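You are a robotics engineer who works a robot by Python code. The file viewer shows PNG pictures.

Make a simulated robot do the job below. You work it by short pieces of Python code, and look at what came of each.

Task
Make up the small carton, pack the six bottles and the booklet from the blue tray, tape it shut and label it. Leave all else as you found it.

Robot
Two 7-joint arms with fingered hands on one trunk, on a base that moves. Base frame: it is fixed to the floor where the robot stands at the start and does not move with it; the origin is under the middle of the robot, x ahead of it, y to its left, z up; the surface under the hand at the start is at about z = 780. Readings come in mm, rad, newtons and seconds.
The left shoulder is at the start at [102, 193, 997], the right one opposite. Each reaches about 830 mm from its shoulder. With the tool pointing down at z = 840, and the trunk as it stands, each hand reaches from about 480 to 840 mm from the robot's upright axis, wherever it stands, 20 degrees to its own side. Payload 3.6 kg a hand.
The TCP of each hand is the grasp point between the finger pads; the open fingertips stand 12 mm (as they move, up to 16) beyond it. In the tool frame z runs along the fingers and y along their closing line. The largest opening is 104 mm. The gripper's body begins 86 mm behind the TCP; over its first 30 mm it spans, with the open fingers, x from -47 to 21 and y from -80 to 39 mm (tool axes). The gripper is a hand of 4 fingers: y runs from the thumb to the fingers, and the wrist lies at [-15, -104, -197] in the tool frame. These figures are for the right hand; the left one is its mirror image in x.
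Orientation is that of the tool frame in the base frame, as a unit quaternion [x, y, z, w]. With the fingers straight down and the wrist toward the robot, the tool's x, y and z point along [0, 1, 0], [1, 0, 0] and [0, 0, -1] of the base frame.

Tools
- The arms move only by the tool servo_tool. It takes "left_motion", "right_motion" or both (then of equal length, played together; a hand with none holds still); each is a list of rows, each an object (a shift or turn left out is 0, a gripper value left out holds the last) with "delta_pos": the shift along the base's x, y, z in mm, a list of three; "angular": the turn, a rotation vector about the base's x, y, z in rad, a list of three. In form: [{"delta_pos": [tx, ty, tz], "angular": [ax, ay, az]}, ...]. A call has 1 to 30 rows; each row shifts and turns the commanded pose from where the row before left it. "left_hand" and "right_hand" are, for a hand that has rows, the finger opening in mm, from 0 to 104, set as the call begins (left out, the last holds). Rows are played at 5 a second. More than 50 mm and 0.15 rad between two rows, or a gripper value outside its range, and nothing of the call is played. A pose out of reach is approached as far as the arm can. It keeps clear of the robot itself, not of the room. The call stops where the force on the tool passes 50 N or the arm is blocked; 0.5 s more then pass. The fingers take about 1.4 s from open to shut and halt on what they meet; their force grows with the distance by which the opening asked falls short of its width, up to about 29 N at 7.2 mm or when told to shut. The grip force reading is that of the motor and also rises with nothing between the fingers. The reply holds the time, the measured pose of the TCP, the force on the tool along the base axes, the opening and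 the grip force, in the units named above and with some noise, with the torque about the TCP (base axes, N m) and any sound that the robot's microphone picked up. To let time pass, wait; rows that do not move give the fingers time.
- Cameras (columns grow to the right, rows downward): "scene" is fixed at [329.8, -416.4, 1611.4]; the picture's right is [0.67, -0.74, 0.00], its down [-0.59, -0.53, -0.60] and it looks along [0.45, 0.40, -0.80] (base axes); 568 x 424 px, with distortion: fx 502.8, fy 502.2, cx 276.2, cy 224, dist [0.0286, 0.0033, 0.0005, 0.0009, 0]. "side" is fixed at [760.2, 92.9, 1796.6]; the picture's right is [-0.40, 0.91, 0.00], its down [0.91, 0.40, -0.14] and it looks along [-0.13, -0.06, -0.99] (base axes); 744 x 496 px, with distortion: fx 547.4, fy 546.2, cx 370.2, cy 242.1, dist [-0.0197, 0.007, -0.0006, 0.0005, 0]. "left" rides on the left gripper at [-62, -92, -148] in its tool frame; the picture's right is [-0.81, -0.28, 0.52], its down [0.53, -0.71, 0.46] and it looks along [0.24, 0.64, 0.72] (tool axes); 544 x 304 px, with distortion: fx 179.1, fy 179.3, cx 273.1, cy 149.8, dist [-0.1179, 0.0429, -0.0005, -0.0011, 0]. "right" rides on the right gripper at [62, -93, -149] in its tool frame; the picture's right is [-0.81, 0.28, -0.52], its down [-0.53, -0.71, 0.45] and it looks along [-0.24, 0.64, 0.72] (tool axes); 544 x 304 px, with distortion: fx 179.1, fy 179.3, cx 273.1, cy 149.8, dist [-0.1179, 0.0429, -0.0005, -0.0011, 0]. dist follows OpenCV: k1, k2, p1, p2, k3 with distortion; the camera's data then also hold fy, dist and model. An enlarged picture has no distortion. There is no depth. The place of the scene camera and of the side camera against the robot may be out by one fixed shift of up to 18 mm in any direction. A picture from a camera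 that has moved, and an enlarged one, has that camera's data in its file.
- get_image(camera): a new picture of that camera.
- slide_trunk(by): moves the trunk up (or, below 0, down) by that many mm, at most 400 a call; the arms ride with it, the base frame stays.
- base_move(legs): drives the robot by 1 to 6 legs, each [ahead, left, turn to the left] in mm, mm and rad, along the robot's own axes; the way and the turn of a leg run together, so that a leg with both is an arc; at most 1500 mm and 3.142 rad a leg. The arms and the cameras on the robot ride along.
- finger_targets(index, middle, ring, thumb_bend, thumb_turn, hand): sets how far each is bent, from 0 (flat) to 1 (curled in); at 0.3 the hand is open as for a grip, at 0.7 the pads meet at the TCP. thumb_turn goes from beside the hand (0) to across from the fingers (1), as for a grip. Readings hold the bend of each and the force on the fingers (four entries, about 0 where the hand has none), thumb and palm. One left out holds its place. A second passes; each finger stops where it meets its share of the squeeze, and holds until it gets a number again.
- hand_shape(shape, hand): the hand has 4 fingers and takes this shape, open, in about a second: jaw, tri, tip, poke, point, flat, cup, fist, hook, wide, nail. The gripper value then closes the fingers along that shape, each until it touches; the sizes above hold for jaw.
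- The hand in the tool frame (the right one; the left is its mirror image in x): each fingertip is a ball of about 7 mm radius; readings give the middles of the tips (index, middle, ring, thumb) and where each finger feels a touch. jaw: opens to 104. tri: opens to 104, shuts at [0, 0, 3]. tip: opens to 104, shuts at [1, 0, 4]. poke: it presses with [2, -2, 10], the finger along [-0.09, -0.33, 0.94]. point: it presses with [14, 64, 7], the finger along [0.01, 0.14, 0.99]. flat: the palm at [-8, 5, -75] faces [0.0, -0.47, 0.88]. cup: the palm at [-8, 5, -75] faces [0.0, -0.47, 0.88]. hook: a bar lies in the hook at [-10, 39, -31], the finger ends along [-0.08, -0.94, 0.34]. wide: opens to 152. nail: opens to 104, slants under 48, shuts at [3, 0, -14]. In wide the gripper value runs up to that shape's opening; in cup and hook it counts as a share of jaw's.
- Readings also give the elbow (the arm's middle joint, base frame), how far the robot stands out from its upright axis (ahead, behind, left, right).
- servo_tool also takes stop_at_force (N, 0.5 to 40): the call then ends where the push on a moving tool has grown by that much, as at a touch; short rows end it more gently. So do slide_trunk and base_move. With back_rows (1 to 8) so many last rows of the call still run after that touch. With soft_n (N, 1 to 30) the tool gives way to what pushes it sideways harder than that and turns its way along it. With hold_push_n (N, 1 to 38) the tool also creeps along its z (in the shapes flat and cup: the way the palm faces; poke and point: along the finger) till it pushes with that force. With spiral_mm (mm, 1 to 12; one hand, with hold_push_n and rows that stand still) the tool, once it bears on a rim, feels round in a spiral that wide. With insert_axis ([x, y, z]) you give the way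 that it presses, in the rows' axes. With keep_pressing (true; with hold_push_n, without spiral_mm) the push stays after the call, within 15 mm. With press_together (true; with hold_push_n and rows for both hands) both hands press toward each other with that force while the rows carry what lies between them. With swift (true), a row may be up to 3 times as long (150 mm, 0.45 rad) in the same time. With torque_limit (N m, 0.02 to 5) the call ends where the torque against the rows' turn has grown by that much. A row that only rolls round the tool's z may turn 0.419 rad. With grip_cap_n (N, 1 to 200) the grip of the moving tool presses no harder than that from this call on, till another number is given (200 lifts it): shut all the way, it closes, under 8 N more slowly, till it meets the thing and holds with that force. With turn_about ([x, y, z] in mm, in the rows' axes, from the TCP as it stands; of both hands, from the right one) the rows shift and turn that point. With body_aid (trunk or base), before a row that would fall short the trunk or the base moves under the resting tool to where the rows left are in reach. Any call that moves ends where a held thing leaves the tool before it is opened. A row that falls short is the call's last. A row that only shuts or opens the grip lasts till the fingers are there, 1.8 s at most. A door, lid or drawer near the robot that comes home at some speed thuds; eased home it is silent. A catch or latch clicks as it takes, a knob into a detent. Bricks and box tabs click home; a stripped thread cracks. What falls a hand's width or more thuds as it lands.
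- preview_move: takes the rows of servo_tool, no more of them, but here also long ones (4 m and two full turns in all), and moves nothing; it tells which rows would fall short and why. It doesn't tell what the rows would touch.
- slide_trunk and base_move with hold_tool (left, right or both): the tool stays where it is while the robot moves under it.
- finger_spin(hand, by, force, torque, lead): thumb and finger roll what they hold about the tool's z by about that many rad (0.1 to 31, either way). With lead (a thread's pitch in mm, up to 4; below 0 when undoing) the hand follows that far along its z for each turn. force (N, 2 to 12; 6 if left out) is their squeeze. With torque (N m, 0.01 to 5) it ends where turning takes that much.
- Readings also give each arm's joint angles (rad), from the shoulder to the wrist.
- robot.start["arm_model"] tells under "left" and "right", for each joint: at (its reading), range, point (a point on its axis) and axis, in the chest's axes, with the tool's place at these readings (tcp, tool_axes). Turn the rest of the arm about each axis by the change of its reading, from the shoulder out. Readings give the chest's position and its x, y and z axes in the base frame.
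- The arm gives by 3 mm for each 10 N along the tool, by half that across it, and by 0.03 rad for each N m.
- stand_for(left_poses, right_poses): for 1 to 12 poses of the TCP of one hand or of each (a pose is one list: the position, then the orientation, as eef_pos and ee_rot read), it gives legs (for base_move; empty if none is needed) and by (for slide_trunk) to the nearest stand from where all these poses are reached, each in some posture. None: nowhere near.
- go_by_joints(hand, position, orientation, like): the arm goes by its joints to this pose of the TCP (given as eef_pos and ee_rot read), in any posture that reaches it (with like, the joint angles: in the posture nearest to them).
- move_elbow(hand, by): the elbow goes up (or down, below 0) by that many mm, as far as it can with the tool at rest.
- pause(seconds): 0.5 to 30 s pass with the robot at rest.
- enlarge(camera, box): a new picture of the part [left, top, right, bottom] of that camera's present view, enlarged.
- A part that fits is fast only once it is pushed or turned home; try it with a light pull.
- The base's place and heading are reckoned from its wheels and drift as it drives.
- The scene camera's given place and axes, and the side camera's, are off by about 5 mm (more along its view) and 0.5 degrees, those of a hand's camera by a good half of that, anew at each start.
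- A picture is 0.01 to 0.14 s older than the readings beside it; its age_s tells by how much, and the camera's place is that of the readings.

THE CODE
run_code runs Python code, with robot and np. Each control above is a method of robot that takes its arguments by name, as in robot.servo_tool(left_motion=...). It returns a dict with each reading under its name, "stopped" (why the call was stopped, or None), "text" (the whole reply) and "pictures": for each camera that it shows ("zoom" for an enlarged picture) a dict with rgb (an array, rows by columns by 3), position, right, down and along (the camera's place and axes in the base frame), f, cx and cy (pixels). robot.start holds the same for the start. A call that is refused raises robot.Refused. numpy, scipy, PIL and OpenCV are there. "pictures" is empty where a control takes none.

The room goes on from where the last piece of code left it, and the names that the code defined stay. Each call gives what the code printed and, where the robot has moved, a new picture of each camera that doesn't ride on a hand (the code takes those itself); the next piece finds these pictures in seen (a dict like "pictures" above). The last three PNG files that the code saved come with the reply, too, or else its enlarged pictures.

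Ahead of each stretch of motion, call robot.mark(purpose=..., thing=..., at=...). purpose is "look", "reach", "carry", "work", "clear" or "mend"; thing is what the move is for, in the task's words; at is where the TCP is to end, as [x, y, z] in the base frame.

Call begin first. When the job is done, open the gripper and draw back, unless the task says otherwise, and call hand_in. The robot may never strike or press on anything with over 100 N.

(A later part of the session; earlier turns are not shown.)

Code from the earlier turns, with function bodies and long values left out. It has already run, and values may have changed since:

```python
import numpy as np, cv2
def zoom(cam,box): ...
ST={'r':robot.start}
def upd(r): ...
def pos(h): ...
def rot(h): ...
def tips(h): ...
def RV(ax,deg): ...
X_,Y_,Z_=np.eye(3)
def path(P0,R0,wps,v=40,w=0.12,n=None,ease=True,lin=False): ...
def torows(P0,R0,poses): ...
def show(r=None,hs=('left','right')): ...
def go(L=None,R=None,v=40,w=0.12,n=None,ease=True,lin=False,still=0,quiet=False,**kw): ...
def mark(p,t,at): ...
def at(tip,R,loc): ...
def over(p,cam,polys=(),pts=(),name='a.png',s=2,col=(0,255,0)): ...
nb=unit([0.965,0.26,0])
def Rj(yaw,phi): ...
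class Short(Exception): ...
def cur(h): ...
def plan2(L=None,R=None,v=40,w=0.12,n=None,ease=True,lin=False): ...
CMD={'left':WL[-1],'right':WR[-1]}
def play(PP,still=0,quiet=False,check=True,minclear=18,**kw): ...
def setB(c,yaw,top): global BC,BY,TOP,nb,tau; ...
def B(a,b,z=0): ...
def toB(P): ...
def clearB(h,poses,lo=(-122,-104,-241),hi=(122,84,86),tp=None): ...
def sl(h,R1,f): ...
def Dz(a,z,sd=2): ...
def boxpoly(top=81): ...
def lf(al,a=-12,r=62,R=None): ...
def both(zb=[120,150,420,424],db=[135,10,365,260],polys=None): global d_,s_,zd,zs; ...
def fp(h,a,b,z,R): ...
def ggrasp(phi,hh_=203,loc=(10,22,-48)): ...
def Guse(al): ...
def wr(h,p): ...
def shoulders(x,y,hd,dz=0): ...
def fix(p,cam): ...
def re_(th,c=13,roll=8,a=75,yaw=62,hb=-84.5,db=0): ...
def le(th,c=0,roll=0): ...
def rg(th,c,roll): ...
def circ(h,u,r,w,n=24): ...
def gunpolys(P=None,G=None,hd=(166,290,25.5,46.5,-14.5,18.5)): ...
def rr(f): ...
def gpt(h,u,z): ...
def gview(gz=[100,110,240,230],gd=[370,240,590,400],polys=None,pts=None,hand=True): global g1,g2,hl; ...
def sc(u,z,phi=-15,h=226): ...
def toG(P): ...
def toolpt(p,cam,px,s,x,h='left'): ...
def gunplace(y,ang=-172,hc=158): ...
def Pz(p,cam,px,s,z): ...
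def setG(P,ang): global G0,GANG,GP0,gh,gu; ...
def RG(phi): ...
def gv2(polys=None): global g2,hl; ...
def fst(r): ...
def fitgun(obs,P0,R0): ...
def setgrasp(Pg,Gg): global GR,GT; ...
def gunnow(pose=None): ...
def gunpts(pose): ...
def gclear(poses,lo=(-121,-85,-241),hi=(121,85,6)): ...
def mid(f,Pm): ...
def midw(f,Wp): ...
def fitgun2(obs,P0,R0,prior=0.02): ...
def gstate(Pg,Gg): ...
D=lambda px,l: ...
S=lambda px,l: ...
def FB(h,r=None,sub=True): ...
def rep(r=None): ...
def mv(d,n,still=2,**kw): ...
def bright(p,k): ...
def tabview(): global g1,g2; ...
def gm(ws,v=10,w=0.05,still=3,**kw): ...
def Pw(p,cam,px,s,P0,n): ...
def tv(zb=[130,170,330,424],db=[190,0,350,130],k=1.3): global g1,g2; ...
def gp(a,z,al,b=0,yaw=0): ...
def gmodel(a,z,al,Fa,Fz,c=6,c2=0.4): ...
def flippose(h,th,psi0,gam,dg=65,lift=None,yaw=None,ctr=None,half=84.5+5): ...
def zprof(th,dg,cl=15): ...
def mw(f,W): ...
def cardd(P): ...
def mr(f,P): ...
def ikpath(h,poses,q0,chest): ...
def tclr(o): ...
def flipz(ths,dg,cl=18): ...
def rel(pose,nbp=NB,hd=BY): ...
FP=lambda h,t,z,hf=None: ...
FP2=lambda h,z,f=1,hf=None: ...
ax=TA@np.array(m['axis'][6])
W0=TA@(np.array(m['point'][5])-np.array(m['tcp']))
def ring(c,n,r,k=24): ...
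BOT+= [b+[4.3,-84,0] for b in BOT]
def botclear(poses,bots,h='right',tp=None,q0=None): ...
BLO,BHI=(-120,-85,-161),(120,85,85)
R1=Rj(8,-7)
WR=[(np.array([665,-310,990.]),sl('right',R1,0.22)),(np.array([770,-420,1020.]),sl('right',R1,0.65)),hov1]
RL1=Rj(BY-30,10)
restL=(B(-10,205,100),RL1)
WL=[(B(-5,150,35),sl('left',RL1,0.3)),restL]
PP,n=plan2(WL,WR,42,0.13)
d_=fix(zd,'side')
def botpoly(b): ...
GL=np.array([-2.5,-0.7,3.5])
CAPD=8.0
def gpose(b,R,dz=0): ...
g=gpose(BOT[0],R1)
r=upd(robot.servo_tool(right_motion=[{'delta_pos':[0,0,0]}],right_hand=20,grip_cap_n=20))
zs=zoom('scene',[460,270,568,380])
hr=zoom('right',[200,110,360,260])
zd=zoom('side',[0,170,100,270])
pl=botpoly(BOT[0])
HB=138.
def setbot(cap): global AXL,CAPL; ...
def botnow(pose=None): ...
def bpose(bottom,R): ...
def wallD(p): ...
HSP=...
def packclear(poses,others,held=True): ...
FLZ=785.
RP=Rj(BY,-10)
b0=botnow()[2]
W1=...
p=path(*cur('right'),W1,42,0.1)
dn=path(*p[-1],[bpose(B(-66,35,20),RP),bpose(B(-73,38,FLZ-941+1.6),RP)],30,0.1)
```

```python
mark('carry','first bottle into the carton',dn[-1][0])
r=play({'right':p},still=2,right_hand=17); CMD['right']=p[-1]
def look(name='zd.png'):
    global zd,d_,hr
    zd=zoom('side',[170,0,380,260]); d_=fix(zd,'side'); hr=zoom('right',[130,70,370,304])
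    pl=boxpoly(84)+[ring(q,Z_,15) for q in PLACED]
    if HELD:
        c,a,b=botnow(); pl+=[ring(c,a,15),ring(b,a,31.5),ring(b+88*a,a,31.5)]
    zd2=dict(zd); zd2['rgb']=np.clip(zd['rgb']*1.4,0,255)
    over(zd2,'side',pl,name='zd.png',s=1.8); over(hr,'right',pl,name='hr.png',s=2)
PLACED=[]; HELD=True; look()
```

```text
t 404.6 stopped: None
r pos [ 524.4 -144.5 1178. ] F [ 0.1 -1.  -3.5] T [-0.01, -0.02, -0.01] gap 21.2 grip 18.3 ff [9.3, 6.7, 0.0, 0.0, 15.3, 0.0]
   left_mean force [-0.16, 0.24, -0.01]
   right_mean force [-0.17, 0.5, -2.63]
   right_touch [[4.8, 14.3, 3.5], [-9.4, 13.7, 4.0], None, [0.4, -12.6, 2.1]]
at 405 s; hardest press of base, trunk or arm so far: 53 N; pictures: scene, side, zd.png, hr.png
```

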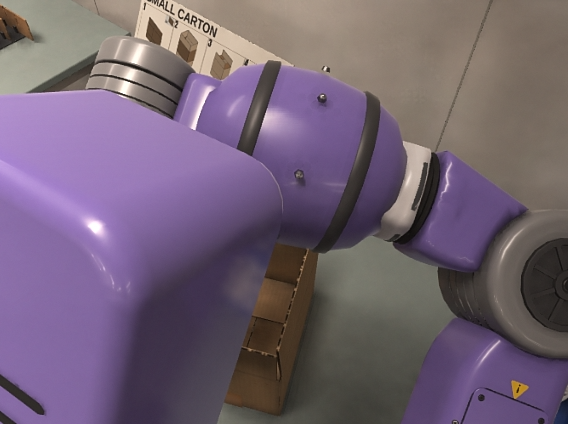

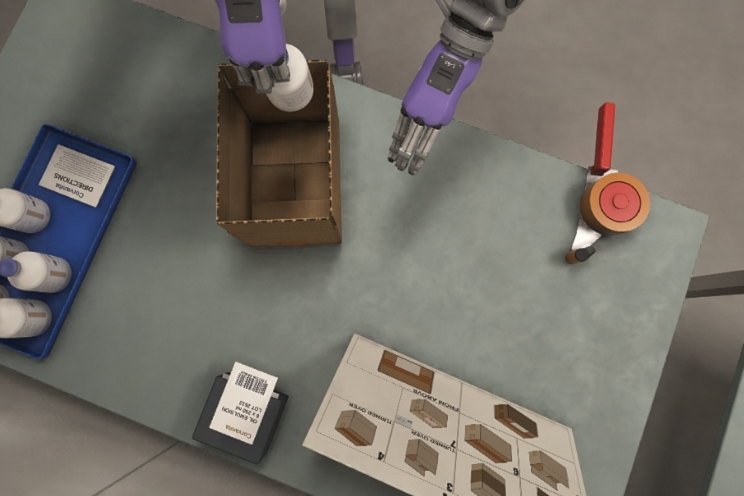

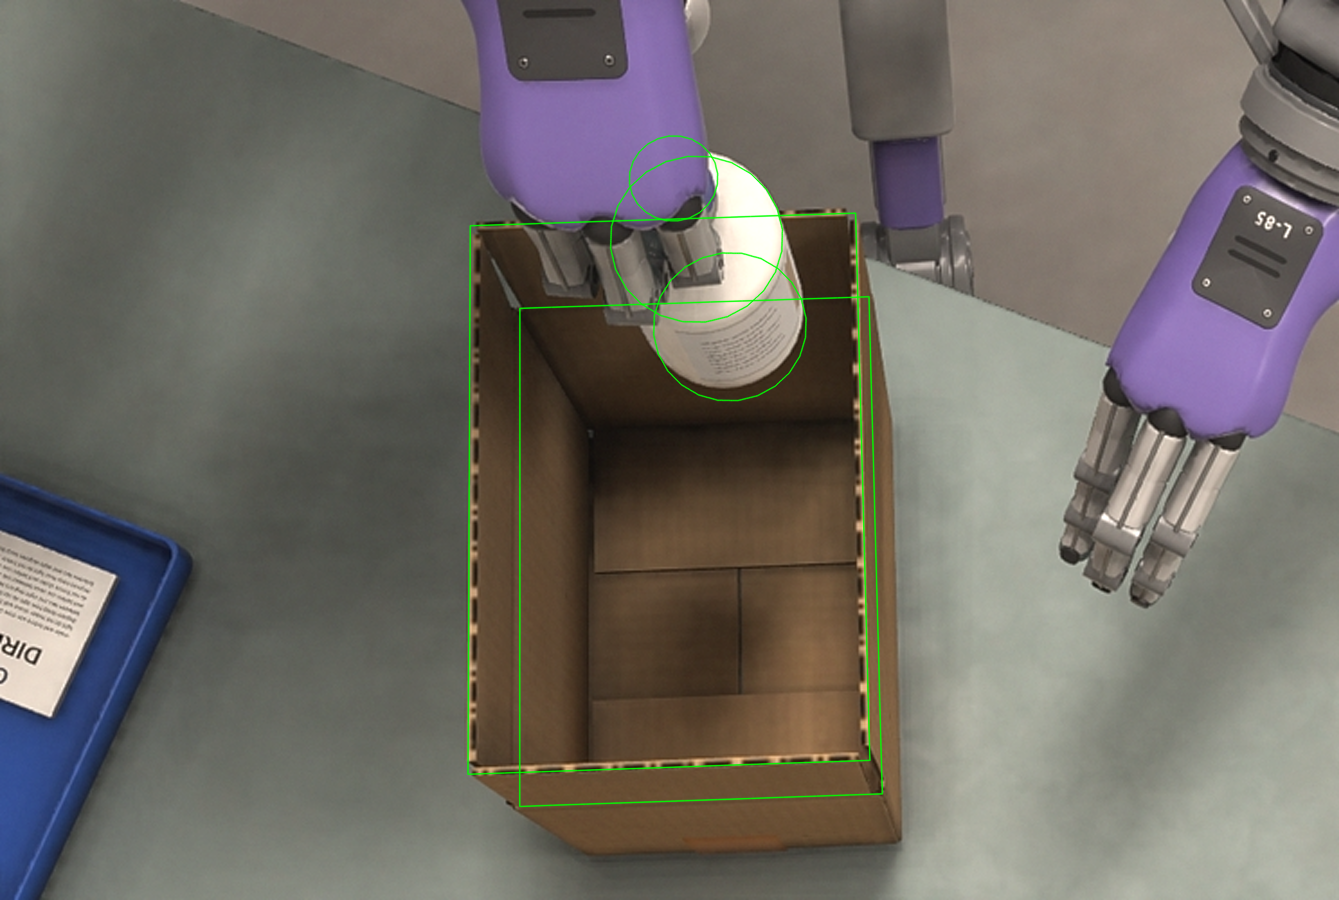

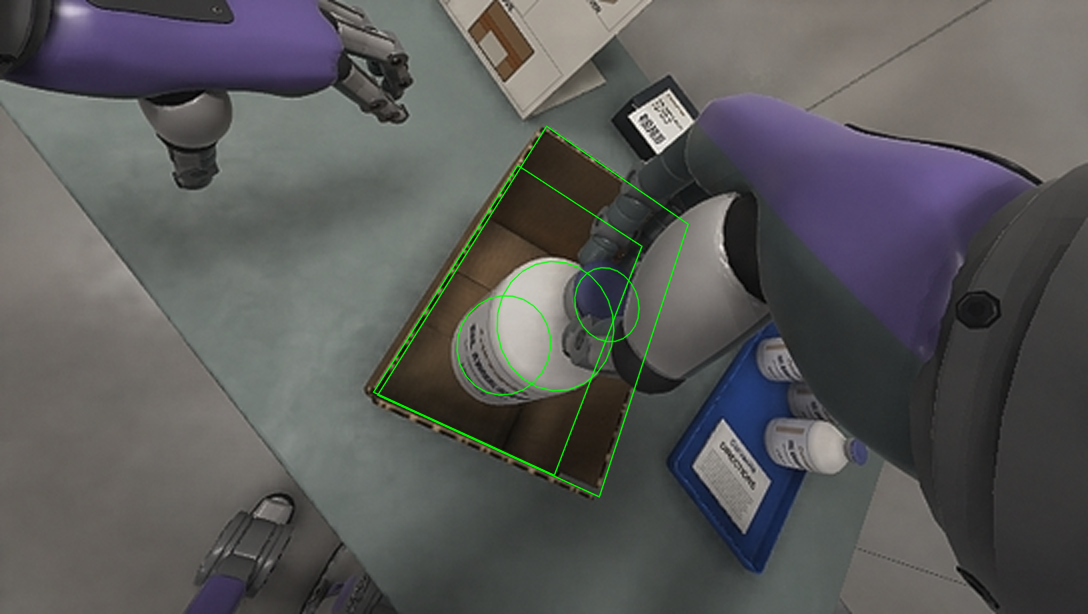

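```python
dn=path(*cur('right'),[bpose(B(-63,35,20),RP),bpose(B(-69,38,FLZ-941+10),RP)],32,0.1)
r=play({'right':dn},quiet=True); CMD['right']=dn[-1]; print(r['stopped'],r['right_contact_force'],pos('right'))
def touchdown(d=14,n=4,f=2.0):
    r=upd(robot.servo_tool(right_motion=[{'delta_pos':[0,0,-d/n]}]*n,stop_at_force=f)); CMD.pop('right',None)
    print(r['stopped'],r['right_contact_force'],'bottom',toB(botnow()[2]).round(1),'z',round(botnow()[2][2],1),r.get('heard')); return r
r=touchdown(); look()
```

```text
None [0.3, 0.2, -3.2] [ 515.6 -141.6  925.6]
stopped in row 3 (right hand): the force on the tool changed by as much as was asked; the commanded pose now lies on the row's line, as far along as the tool got [-0.4, -0.2, -1.8] bottom [ -69.3   37.2 -151.8] z 789.2 None
at 408 s; hardest press of base, trunk or arm so far: 53 N; pictures: scene, side, zd.png, hr.png
```

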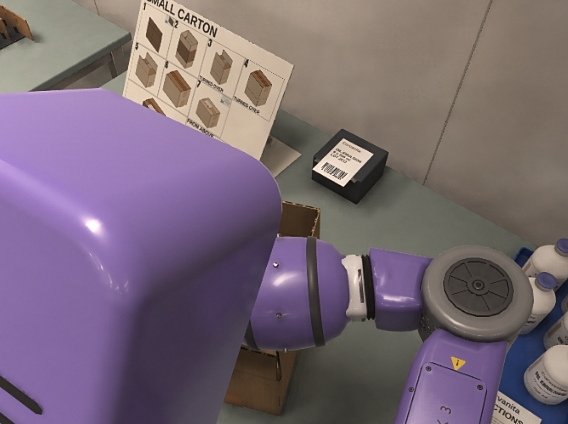

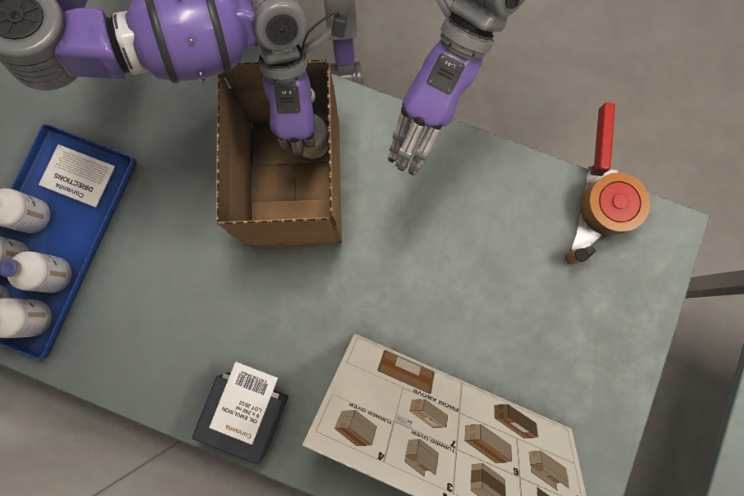

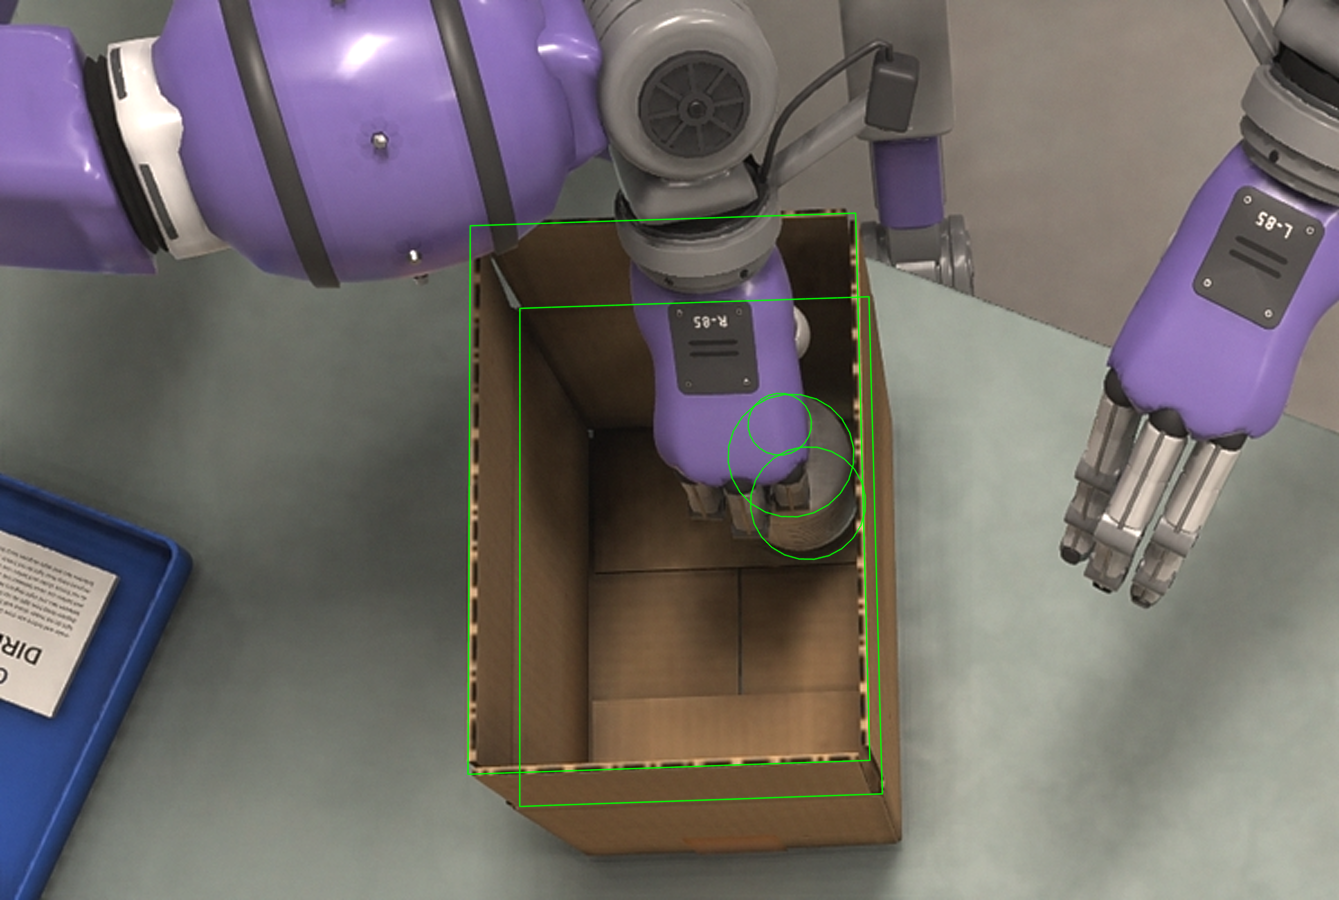

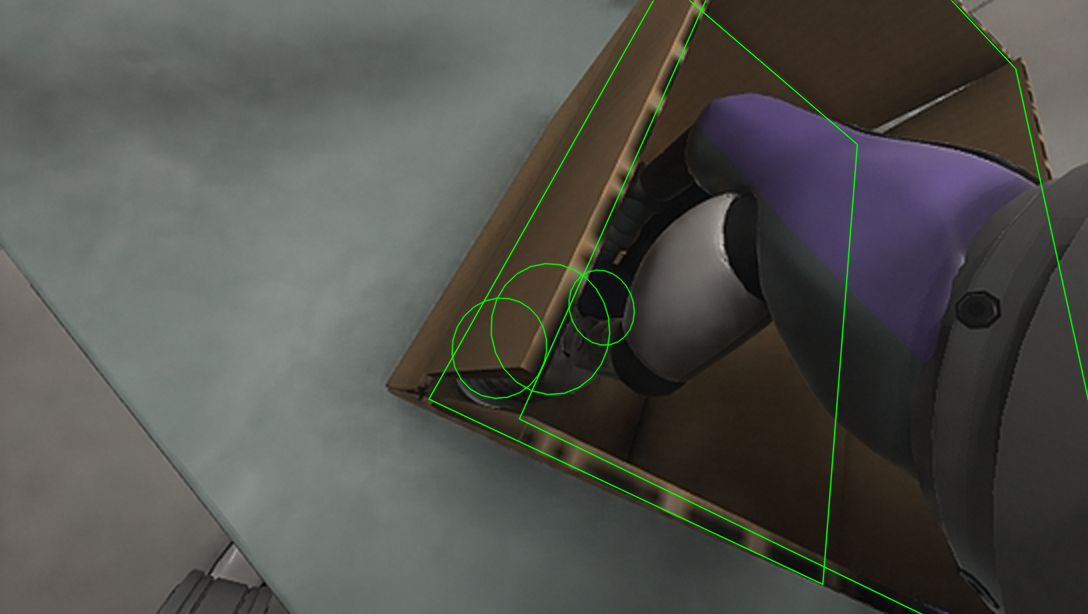

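```python
def release(dxy,op=58):
    mark('clear','let go of the bottle',pos('right')+[0,0,130])
    d=np.array(dxy,float)
    r=upd(robot.servo_tool(right_motion=[{'delta_pos':[0,0,-2.]},{'delta_pos':list(d*.5)},{'delta_pos':list(d*.5)},{'delta_pos':[0,0,0]}],right_hand=op))
    print('released gap',r['right_finger_gap'],r['right_finger forces'],r['right_contact_force'],r.get('heard')); CMD.pop('right',None); return r
def tonext(b,R,name,inw=0,mid=(740,-420,1040)):
    P0,R0=cur('right'); g=gpose(b,R)
    W=[(P0+[0,0,60]+inw*.6*tau,R0),(np.array([*(P0+inw*tau-6*nb)[:2],1062.]),R0),(B(toB(P0)[0]*.5+20,-135,132),sl('right',R,.35)),(g[0]*[1,1,0]+[-22,18,985],sl('right',R,.9)),gpose(b,R,22),g]
    p=path(P0,R0,W,44,0.11)
    print(len(p),[c[0] for c in packclear(p,[],False)],botclear(p,[x for x in LEFT if x is not b],tp=np.array(ST['r']['right_fingertips'])))
    mark('reach',name,g[0]); return p
r=release(-3*tau); HELD=False
LEFT=BOT[1:]; R2=Rj(-2,-7)
p=tonext(BOT[3],R2,'second bottle',inw=6)
r=play({'right':p},still=1)
look(); hr=zoom('right',[200,110,360,260]); over(hr,'right',botpoly(BOT[3]),tips('right'),name='hr.png',s=2)
```

```text
released gap 58.2 [0.0, 0.0, 0.0, 0.0, 0.1, 0.1] [0.4, 0.5, 0.2] None
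18 [16, 20, 24, 46, 41, 33, 35, 67, 104, 142, 181, 218, 237, 259, 281, 299, 302, 299] [388, 407, 427, 437, 420, 387, 348, 310, 273, 237, 203, 172, 145, 120, 94, 57, 24, 5]
t 413.3 stopped: None
r pos [ 842.7 -566.1  915.3] F [1. 1. 0.] T [-0.03, 0.01, -0.01] gap 59.1 grip 0.1 ff [0.0, 0.1, 0.0, 0.0, 0.1, 0.0]
at 413 s; hardest press of base, trunk or arm so far: 53 N; pictures: scene, side, zd.png, hr.png
```

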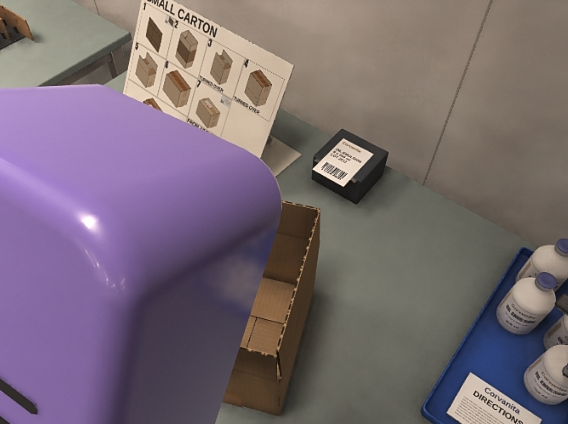

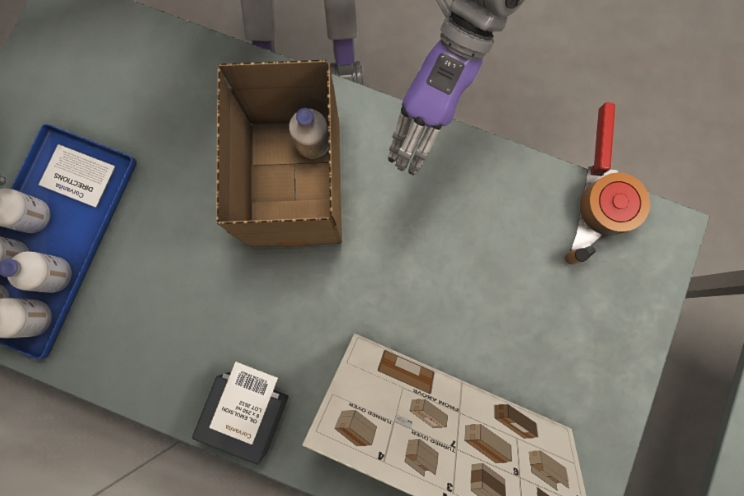

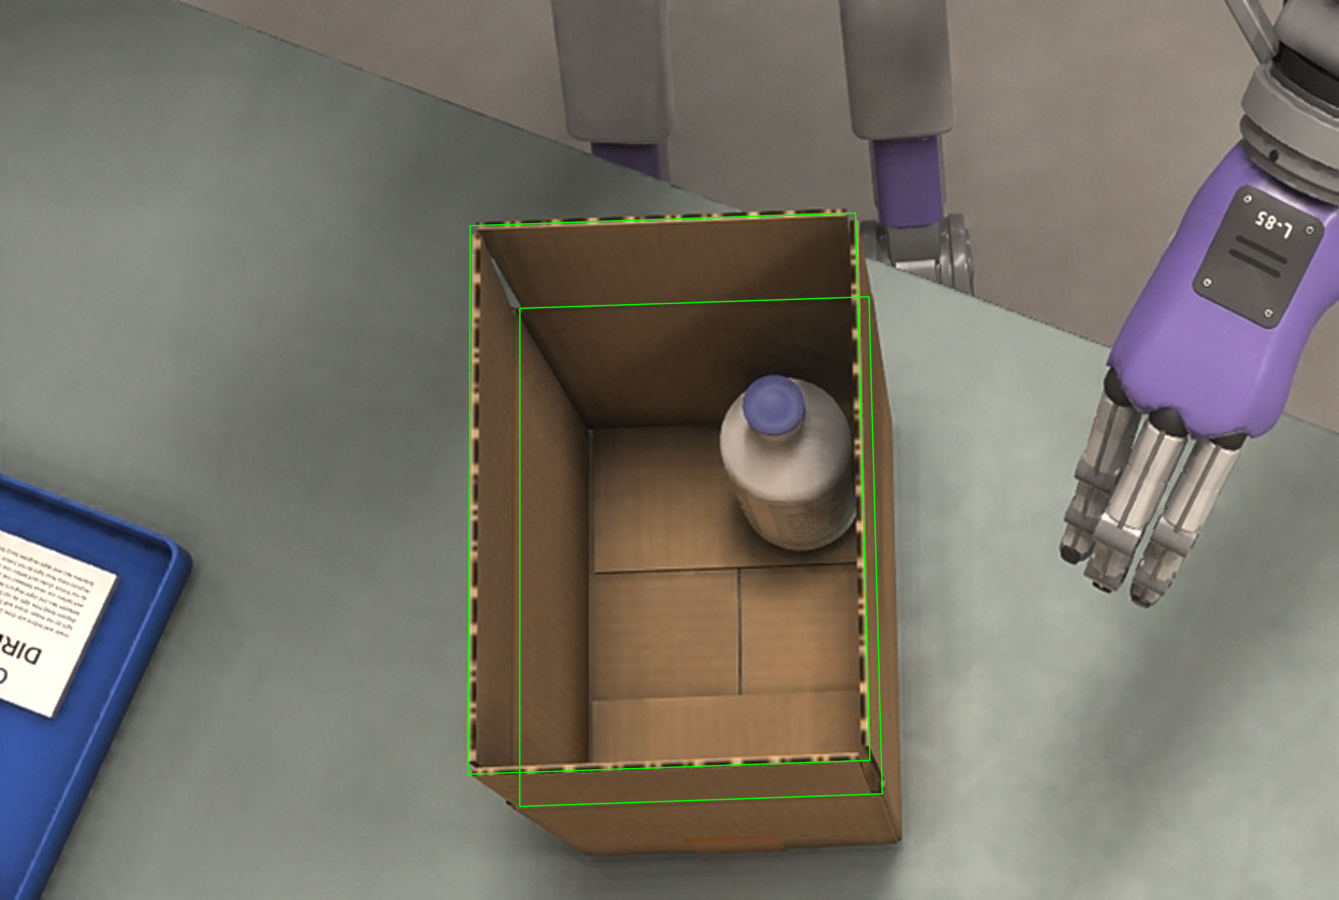

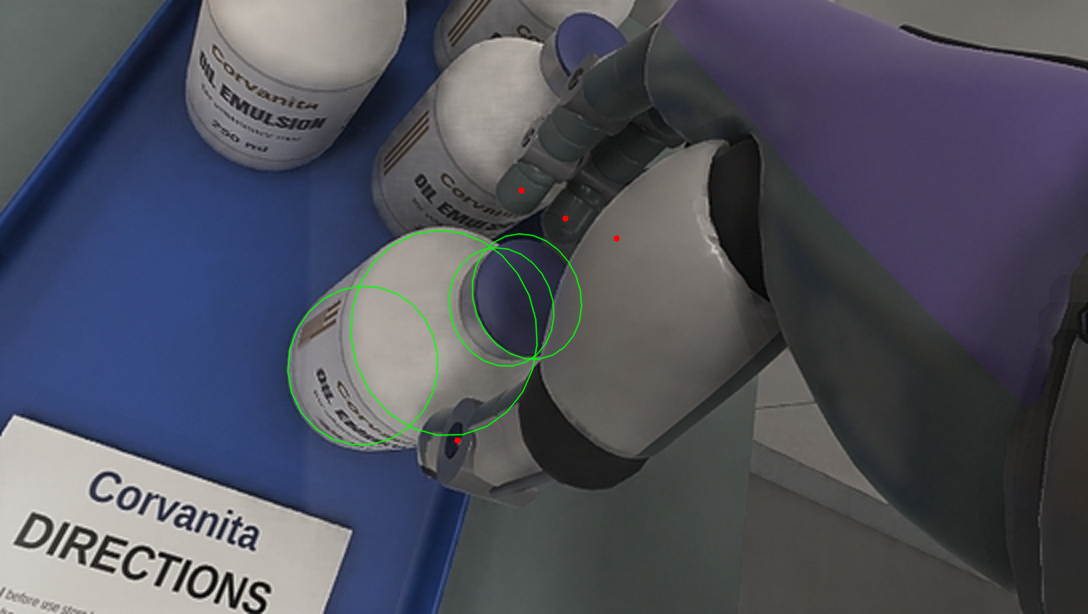

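```python
c=Dz((773,405),924,1.8); PLACED=[c]; print(toB(c))
def Rr(yaw,phi,roll): R=Rj(yaw,phi); return RV(RV(Z_,yaw).apply(X_),-roll)*R
for roll in(0,4,8,12):
    Rg=Rr(-2,-7,roll); g=gpose(BOT[3],Rg)
    CAPL=Rg.inv().apply(BOT[3]-g[0]); AXL=Rg.inv().apply(Z_)
    RP=RV(nb,3)*RV(Z_,BY+2)*Rg
    print(roll,Rg.apply(Z_).round(2),(RP.apply(AXL)@tau).round(3),packclear([bpose(B(-69,-38,z),RP) for z in(-60,-100,-130,-152)],PLACED))
```

```text
[-73.3  34.3 -17. ]
0 [-0.1  0.  -1. ] 0.052 [(9, 11, 10), (6, 12, 10), (-3, 12, 10), (-5, 12, 10)]
4 [-0.1 -0.1 -1. ] 0.052 [(9, 11, 10), (8, 12, 10), (3, 12, 10), (2, 12, 10)]
8 [-0.1 -0.1 -1. ] 0.052 [(9, 11, 10), (10, 12, 10), (8, 12, 10), (9, 12, 10)]
12 [-0.1 -0.2 -1. ] 0.052 [(9, 11, 10), (10, 12, 10), (11, 12, 10), (10, 12, 10)]
at 413 s; hardest press of base, trunk or arm so far: 53 N; pictures: none, as the robot has not moved
```

```python
def grip(b):
    r=upd(robot.servo_tool(right_motion=[{'delta_pos':[0,0,0]}],right_hand=17)); print('grip gap',r['right_finger_gap'],r['right_finger forces'],r['right_contact_force'],r['right_touch'])
    global CAPL,AXL,HELD
    CMD.pop('right',None); R=rot('right'); AXL=R.inv().apply(Z_); CAPL=R.inv().apply(b-pos('right')); CAPL[:2]=0.5*CAPL[:2]+0.5*(GL+CAPD*AXL)[:2]; HELD=True; print(CAPL.round(1))
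    return r
def carry(RP,a,b,b_,name,via=None):
    b0=botnow()[2]; R0=rot('right')
    W=[bpose(b0+[0,0,45],R0),bpose(via if via is not None else np.array([b0[0]-75,b0[1]+75,945.]),sl('right',RP,.3)),bpose(B(a*.6+10,-135,108),sl('right',RP,.7)),bpose(B(a*.9,b*.85,102),RP)]
    p=path(*cur('right'),W,44,0.1); pc=packclear(p,[x for x in LEFT if x is not b_]); print(len(p),np.min(pc,0),[c[1:] for c in pc])
    mark('carry',name,bpose(B(a,b,-153),RP)[0]); return p
Rg=Rr(-2,-7,8); g=gpose(BOT[3],Rg)
r=go(R=[g],w=0.08,quiet=True)
r=grip(BOT[3])
RP=RV(nb,3)*RV(Z_,BY+2)*Rg
p=carry(RP,-69,-38,BOT[3],'second bottle into the carton')
```

```text
grip gap 22.9 [6.8, 3.6, 0.0, 0.0, 10.7, 0.0] [-0.6, -0.2, -0.1] [[5.3, 12.3, 3.8], [-9.2, 12.6, 3.0], None, [-0.6, -14.3, 1.5]]
[-3.5 -2.1 -4.3]
15 [137  18  21] [(372, 21), (368, 24), (346, 43), (316, 75), (283, 102), (249, 129), (214, 161), (178, 194), (141, 230), (102, 268), (63, 306), (29, 344), (20, 382), (18, 419), (22, 435)]
at 416 s; hardest press of base, trunk or arm so far: 53 N; pictures: scene, side
```

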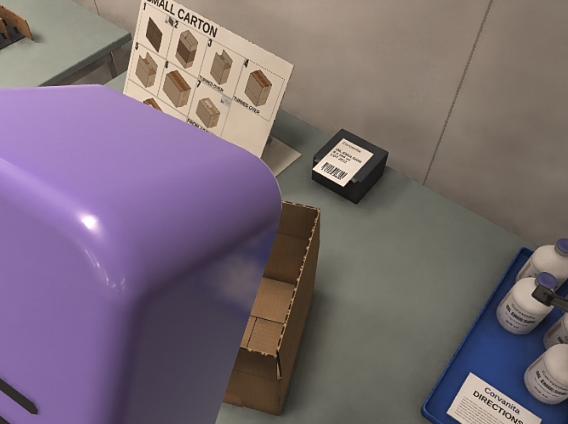

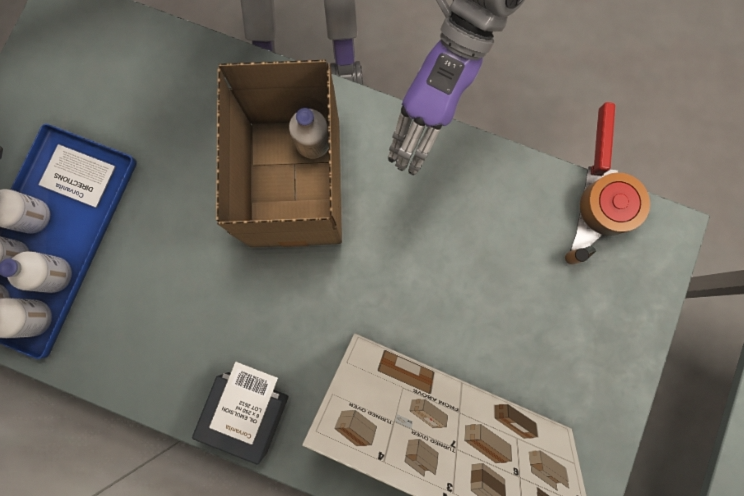

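```python
r=play({'right':p},still=1); CMD['right']=p[-1]; look()
```

```text
t 419.1 stopped: None
r pos [ 553.7 -196.3 1176.8] F [-0.5  0.2 -2.4] T [0.04, -0.04, 0.03] gap 21.3 grip 17.4 ff [9.9, 6.0, 0.0, 0.0, 14.3, 0.0]
   right_touch [[5.0, 12.9, 4.0], [-9.1, 14.3, 3.9], None, [-0.6, -13.6, 2.0]]
   right off by [1.3 3.5 1.1] 0.3 deg
at 419 s; hardest press of base, trunk or arm so far: 53 N; pictures: scene, side, zd.png, hr.png
```

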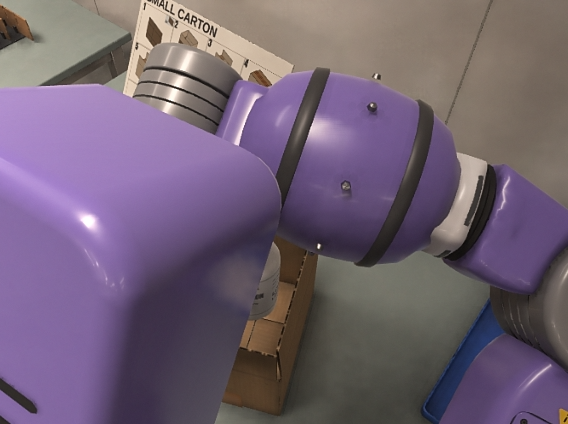

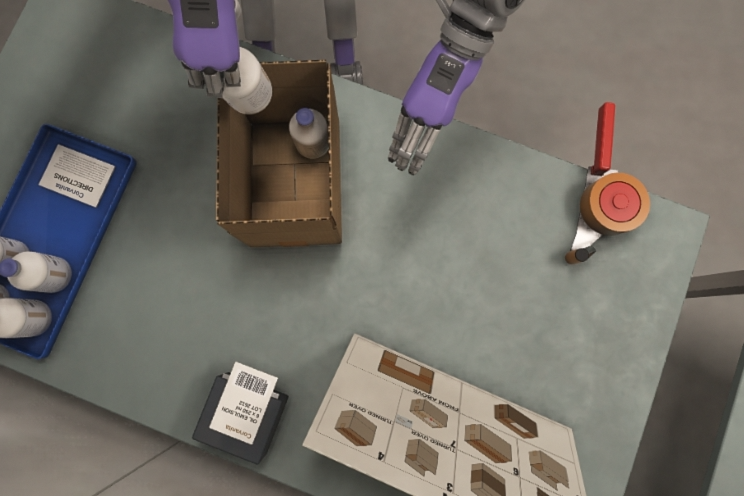

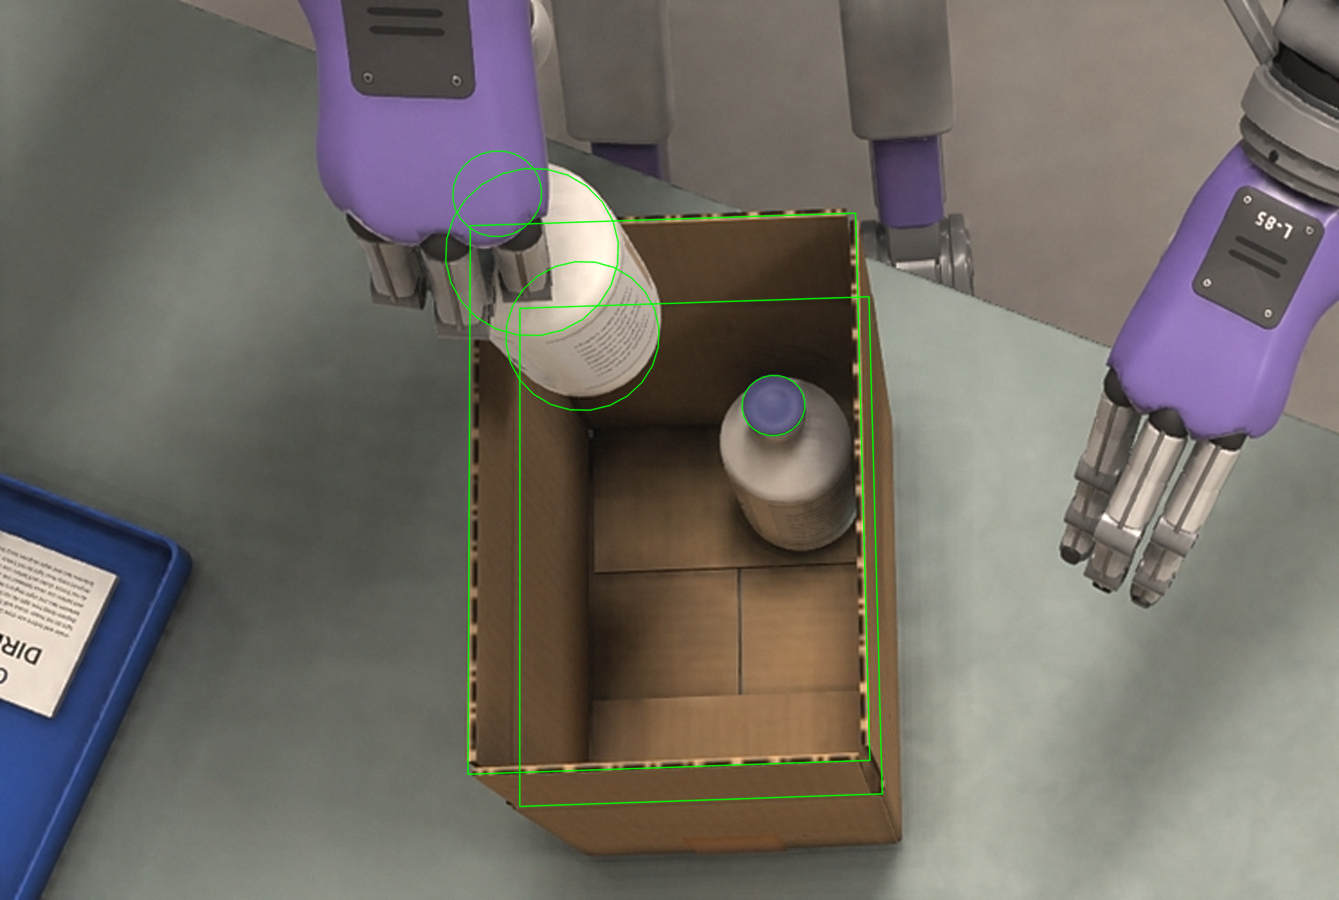

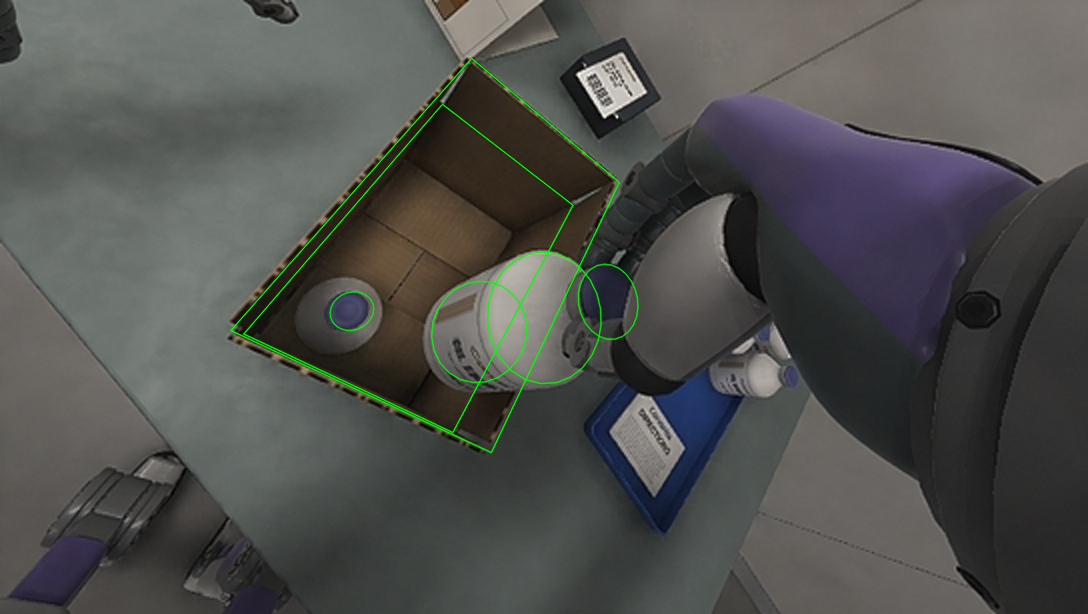

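```python
def lower(RP,a,b,zf=788.5):
    CMD.pop('right',None)
    dn=path(*cur('right'),[bpose(B(a*.92,b*.95,20),RP),bpose(B(a,b,zf-941+7),RP)],32,0.1); print(np.min(packclear(dn,PLACED),0))
    r=play({'right':dn},quiet=True); print(r['stopped'],r['right_contact_force'],toB(botnow()[2]).round(1))
    if r['stopped'] or np.linalg.norm(np.array(r['right_contact_force'])-[0,0,-2.6])>2.6: raise Short('force')
    return touchdown(12,4,2.0)
r=lower(RP,-69,-38)
r=release(-3*tau); HELD=False
LEFT=[BOT[i] for i in(1,2,4,5)]; R3=Rr(4,0,0)
p=tonext(BOT[1],R3,'third bottle',inw=6)
r=play({'right':p},still=1)
look(); hr=zoom('right',[200,110,360,260]); over(hr,'right',botpoly(BOT[1]),tips('right'),name='hr.png',s=2)
```

```text
[ 9 11 10]
None [-0.5, -0.9, -2.5] [ -67.9  -38.3 -146.5]
stopped in row 4 (right hand): the force on the tool changed by as much as was asked; the commanded pose now lies on the row's line, as far along as the tool got [-0.3, -1.4, -2.6] bottom [ -70.4  -39.4 -152.4] z 788.6 None
released gap 58.3 [0.0, 0.0, 0.0, 0.1, 0.0, 0.0] [0.6, -0.4, 0.9] None
17 [8, 9, 6, 29, 26, 43, 74, 106, 137, 169, 191, 204, 219, 236, 251, 254, 250] [400, 418, 437, 452, 429, 392, 355, 317, 279, 242, 205, 169, 131, 94, 56, 26, 12]
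t 427.8 stopped: None
r pos [ 923.9 -477.1  918.3] F [-0.4 -0.4  0.1] T [-0.01, 0.01, -0.02] gap 58.2 grip 0.1 ff [0.0, 0.0, 0.0, 0.1, 0.0, 0.0]
at 428 s; hardest press of base, trunk or arm so far: 53 N; pictures: scene, side, zd.png, hr.png
```

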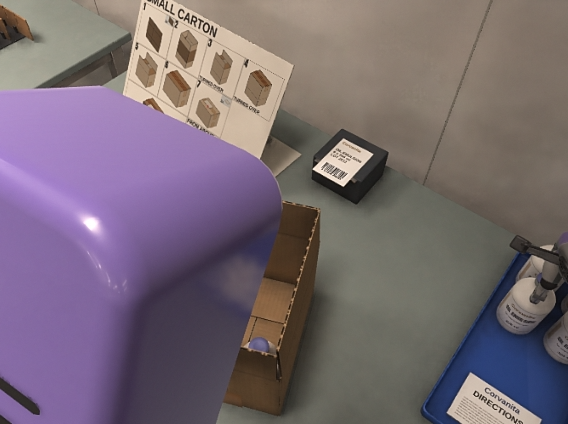

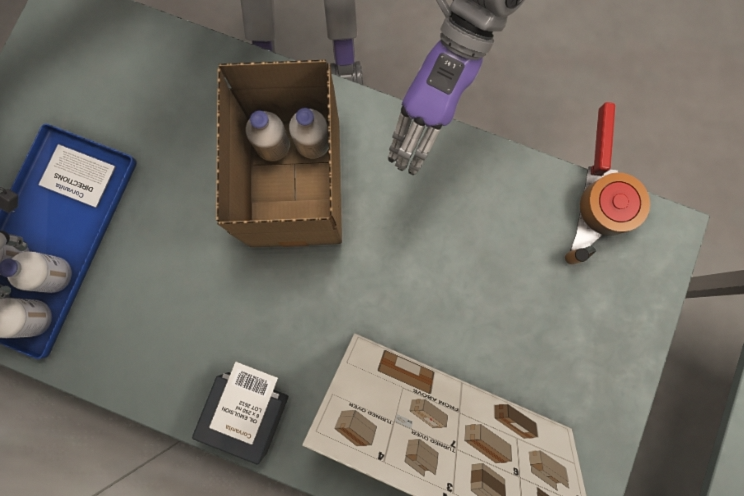

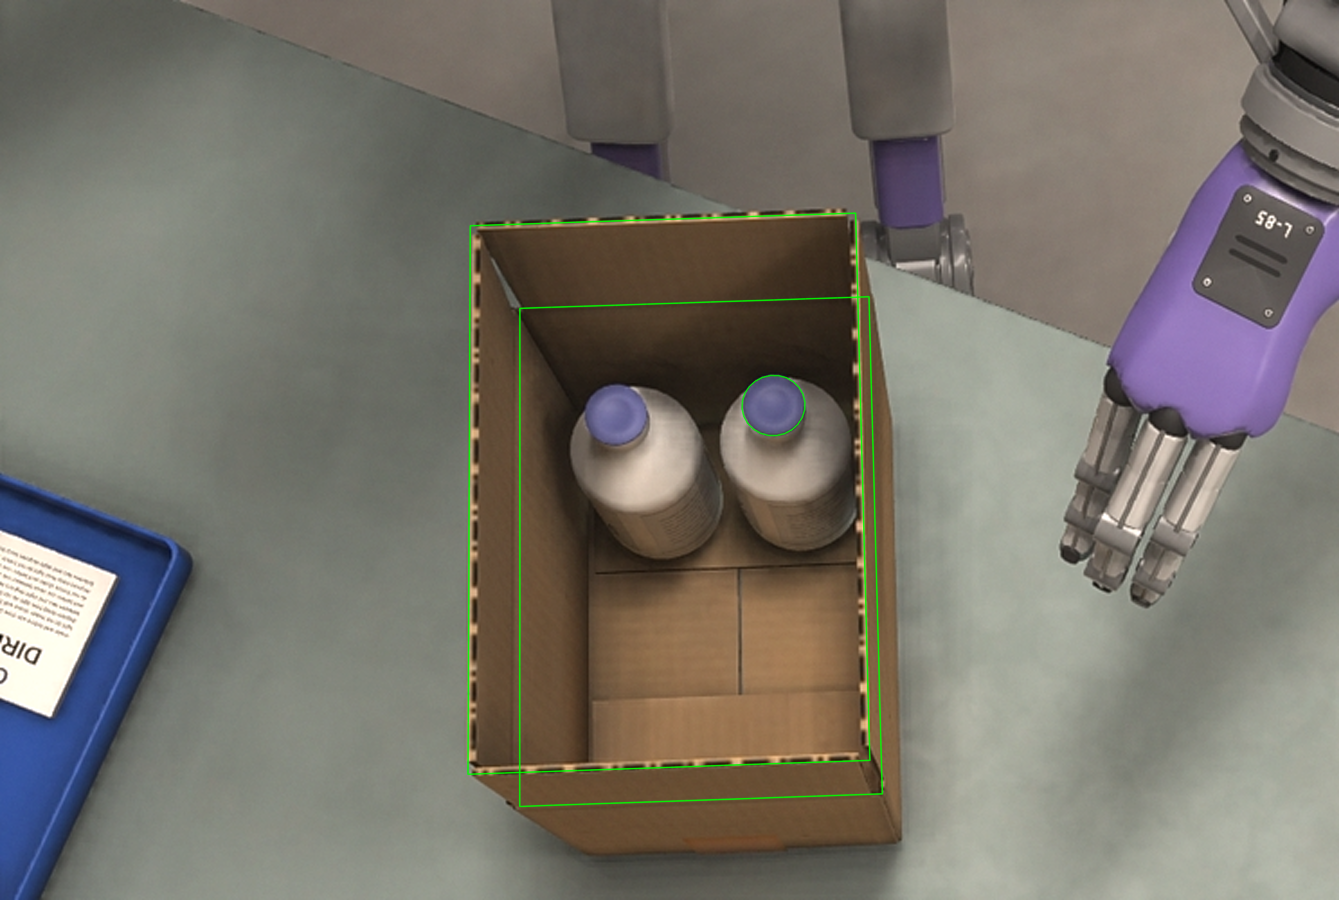

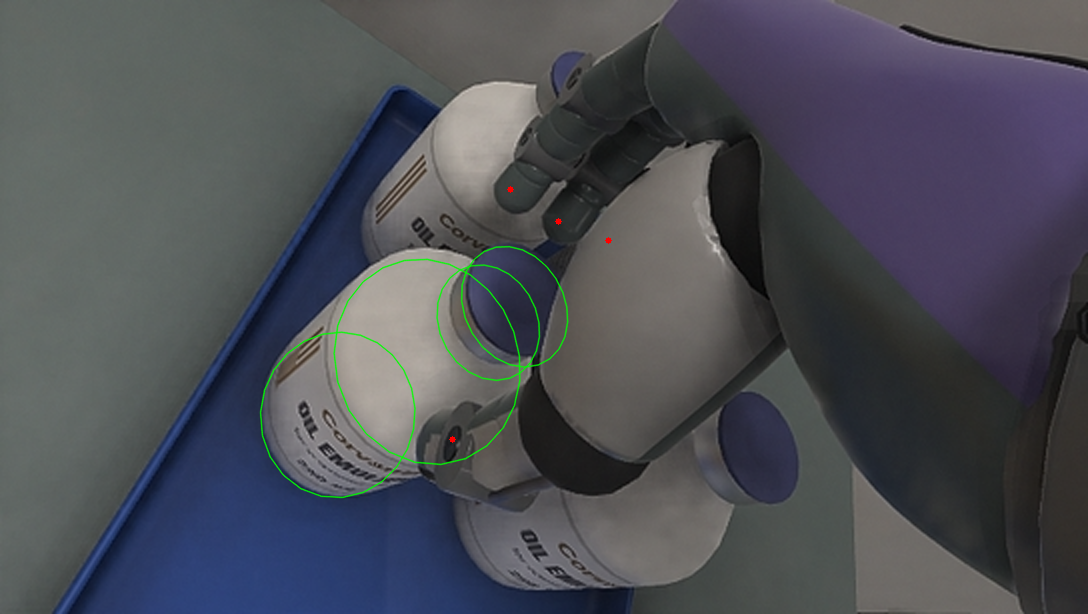

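```python
PLACED.append(Dz((617,414),924,1.8)); print(toB(PLACED[-1]))
r=grip(BOT[1]); RP=RV(Z_,BY-4)*R3
p=carry(RP,-1,37,BOT[1],'third bottle into the carton',via=np.array([840,-395,945.]))
r=play({'right':p},still=1); look()
```

```text
[-71.4 -39.9 -17. ]
grip gap 20.8 [10.9, 6.9, 0.0, 0.0, 17.6, 0.1] [-0.3, 0.3, -0.4] [[5.5, 13.6, 4.0], [-9.0, 14.8, 4.2], None, [-0.2, -12.6, 2.7]]
[-2.8 -0.4 -2.7]
16 [144  21  21] [(329, 21), (325, 24), (300, 44), (268, 76), (233, 115), (201, 156), (172, 198), (142, 237), (112, 276), (80, 317), (47, 359), (22, 399), (21, 437), (27, 474), (39, 508), (22, 523)]
t 433.2 stopped: None
r pos [ 573.5 -121.4 1173.5] F [-0.3 -0.1 -2.4] T [-0.01, 0.01, 0.02] gap 20.2 grip 12.8 ff [7.7, 4.2, 0.1, 0.1, 11.4, 0.1]
   right_touch [[4.8, 13.0, 4.1], [-8.8, 13.1, 3.6], None, [0.8, -14.3, 2.3]]
   right off by [ 1.6 -2.2 -4.8] 0.1 deg
at 433 s; hardest press of base, trunk or arm so far: 53 N; pictures: scene, side, zd.png, hr.png
```

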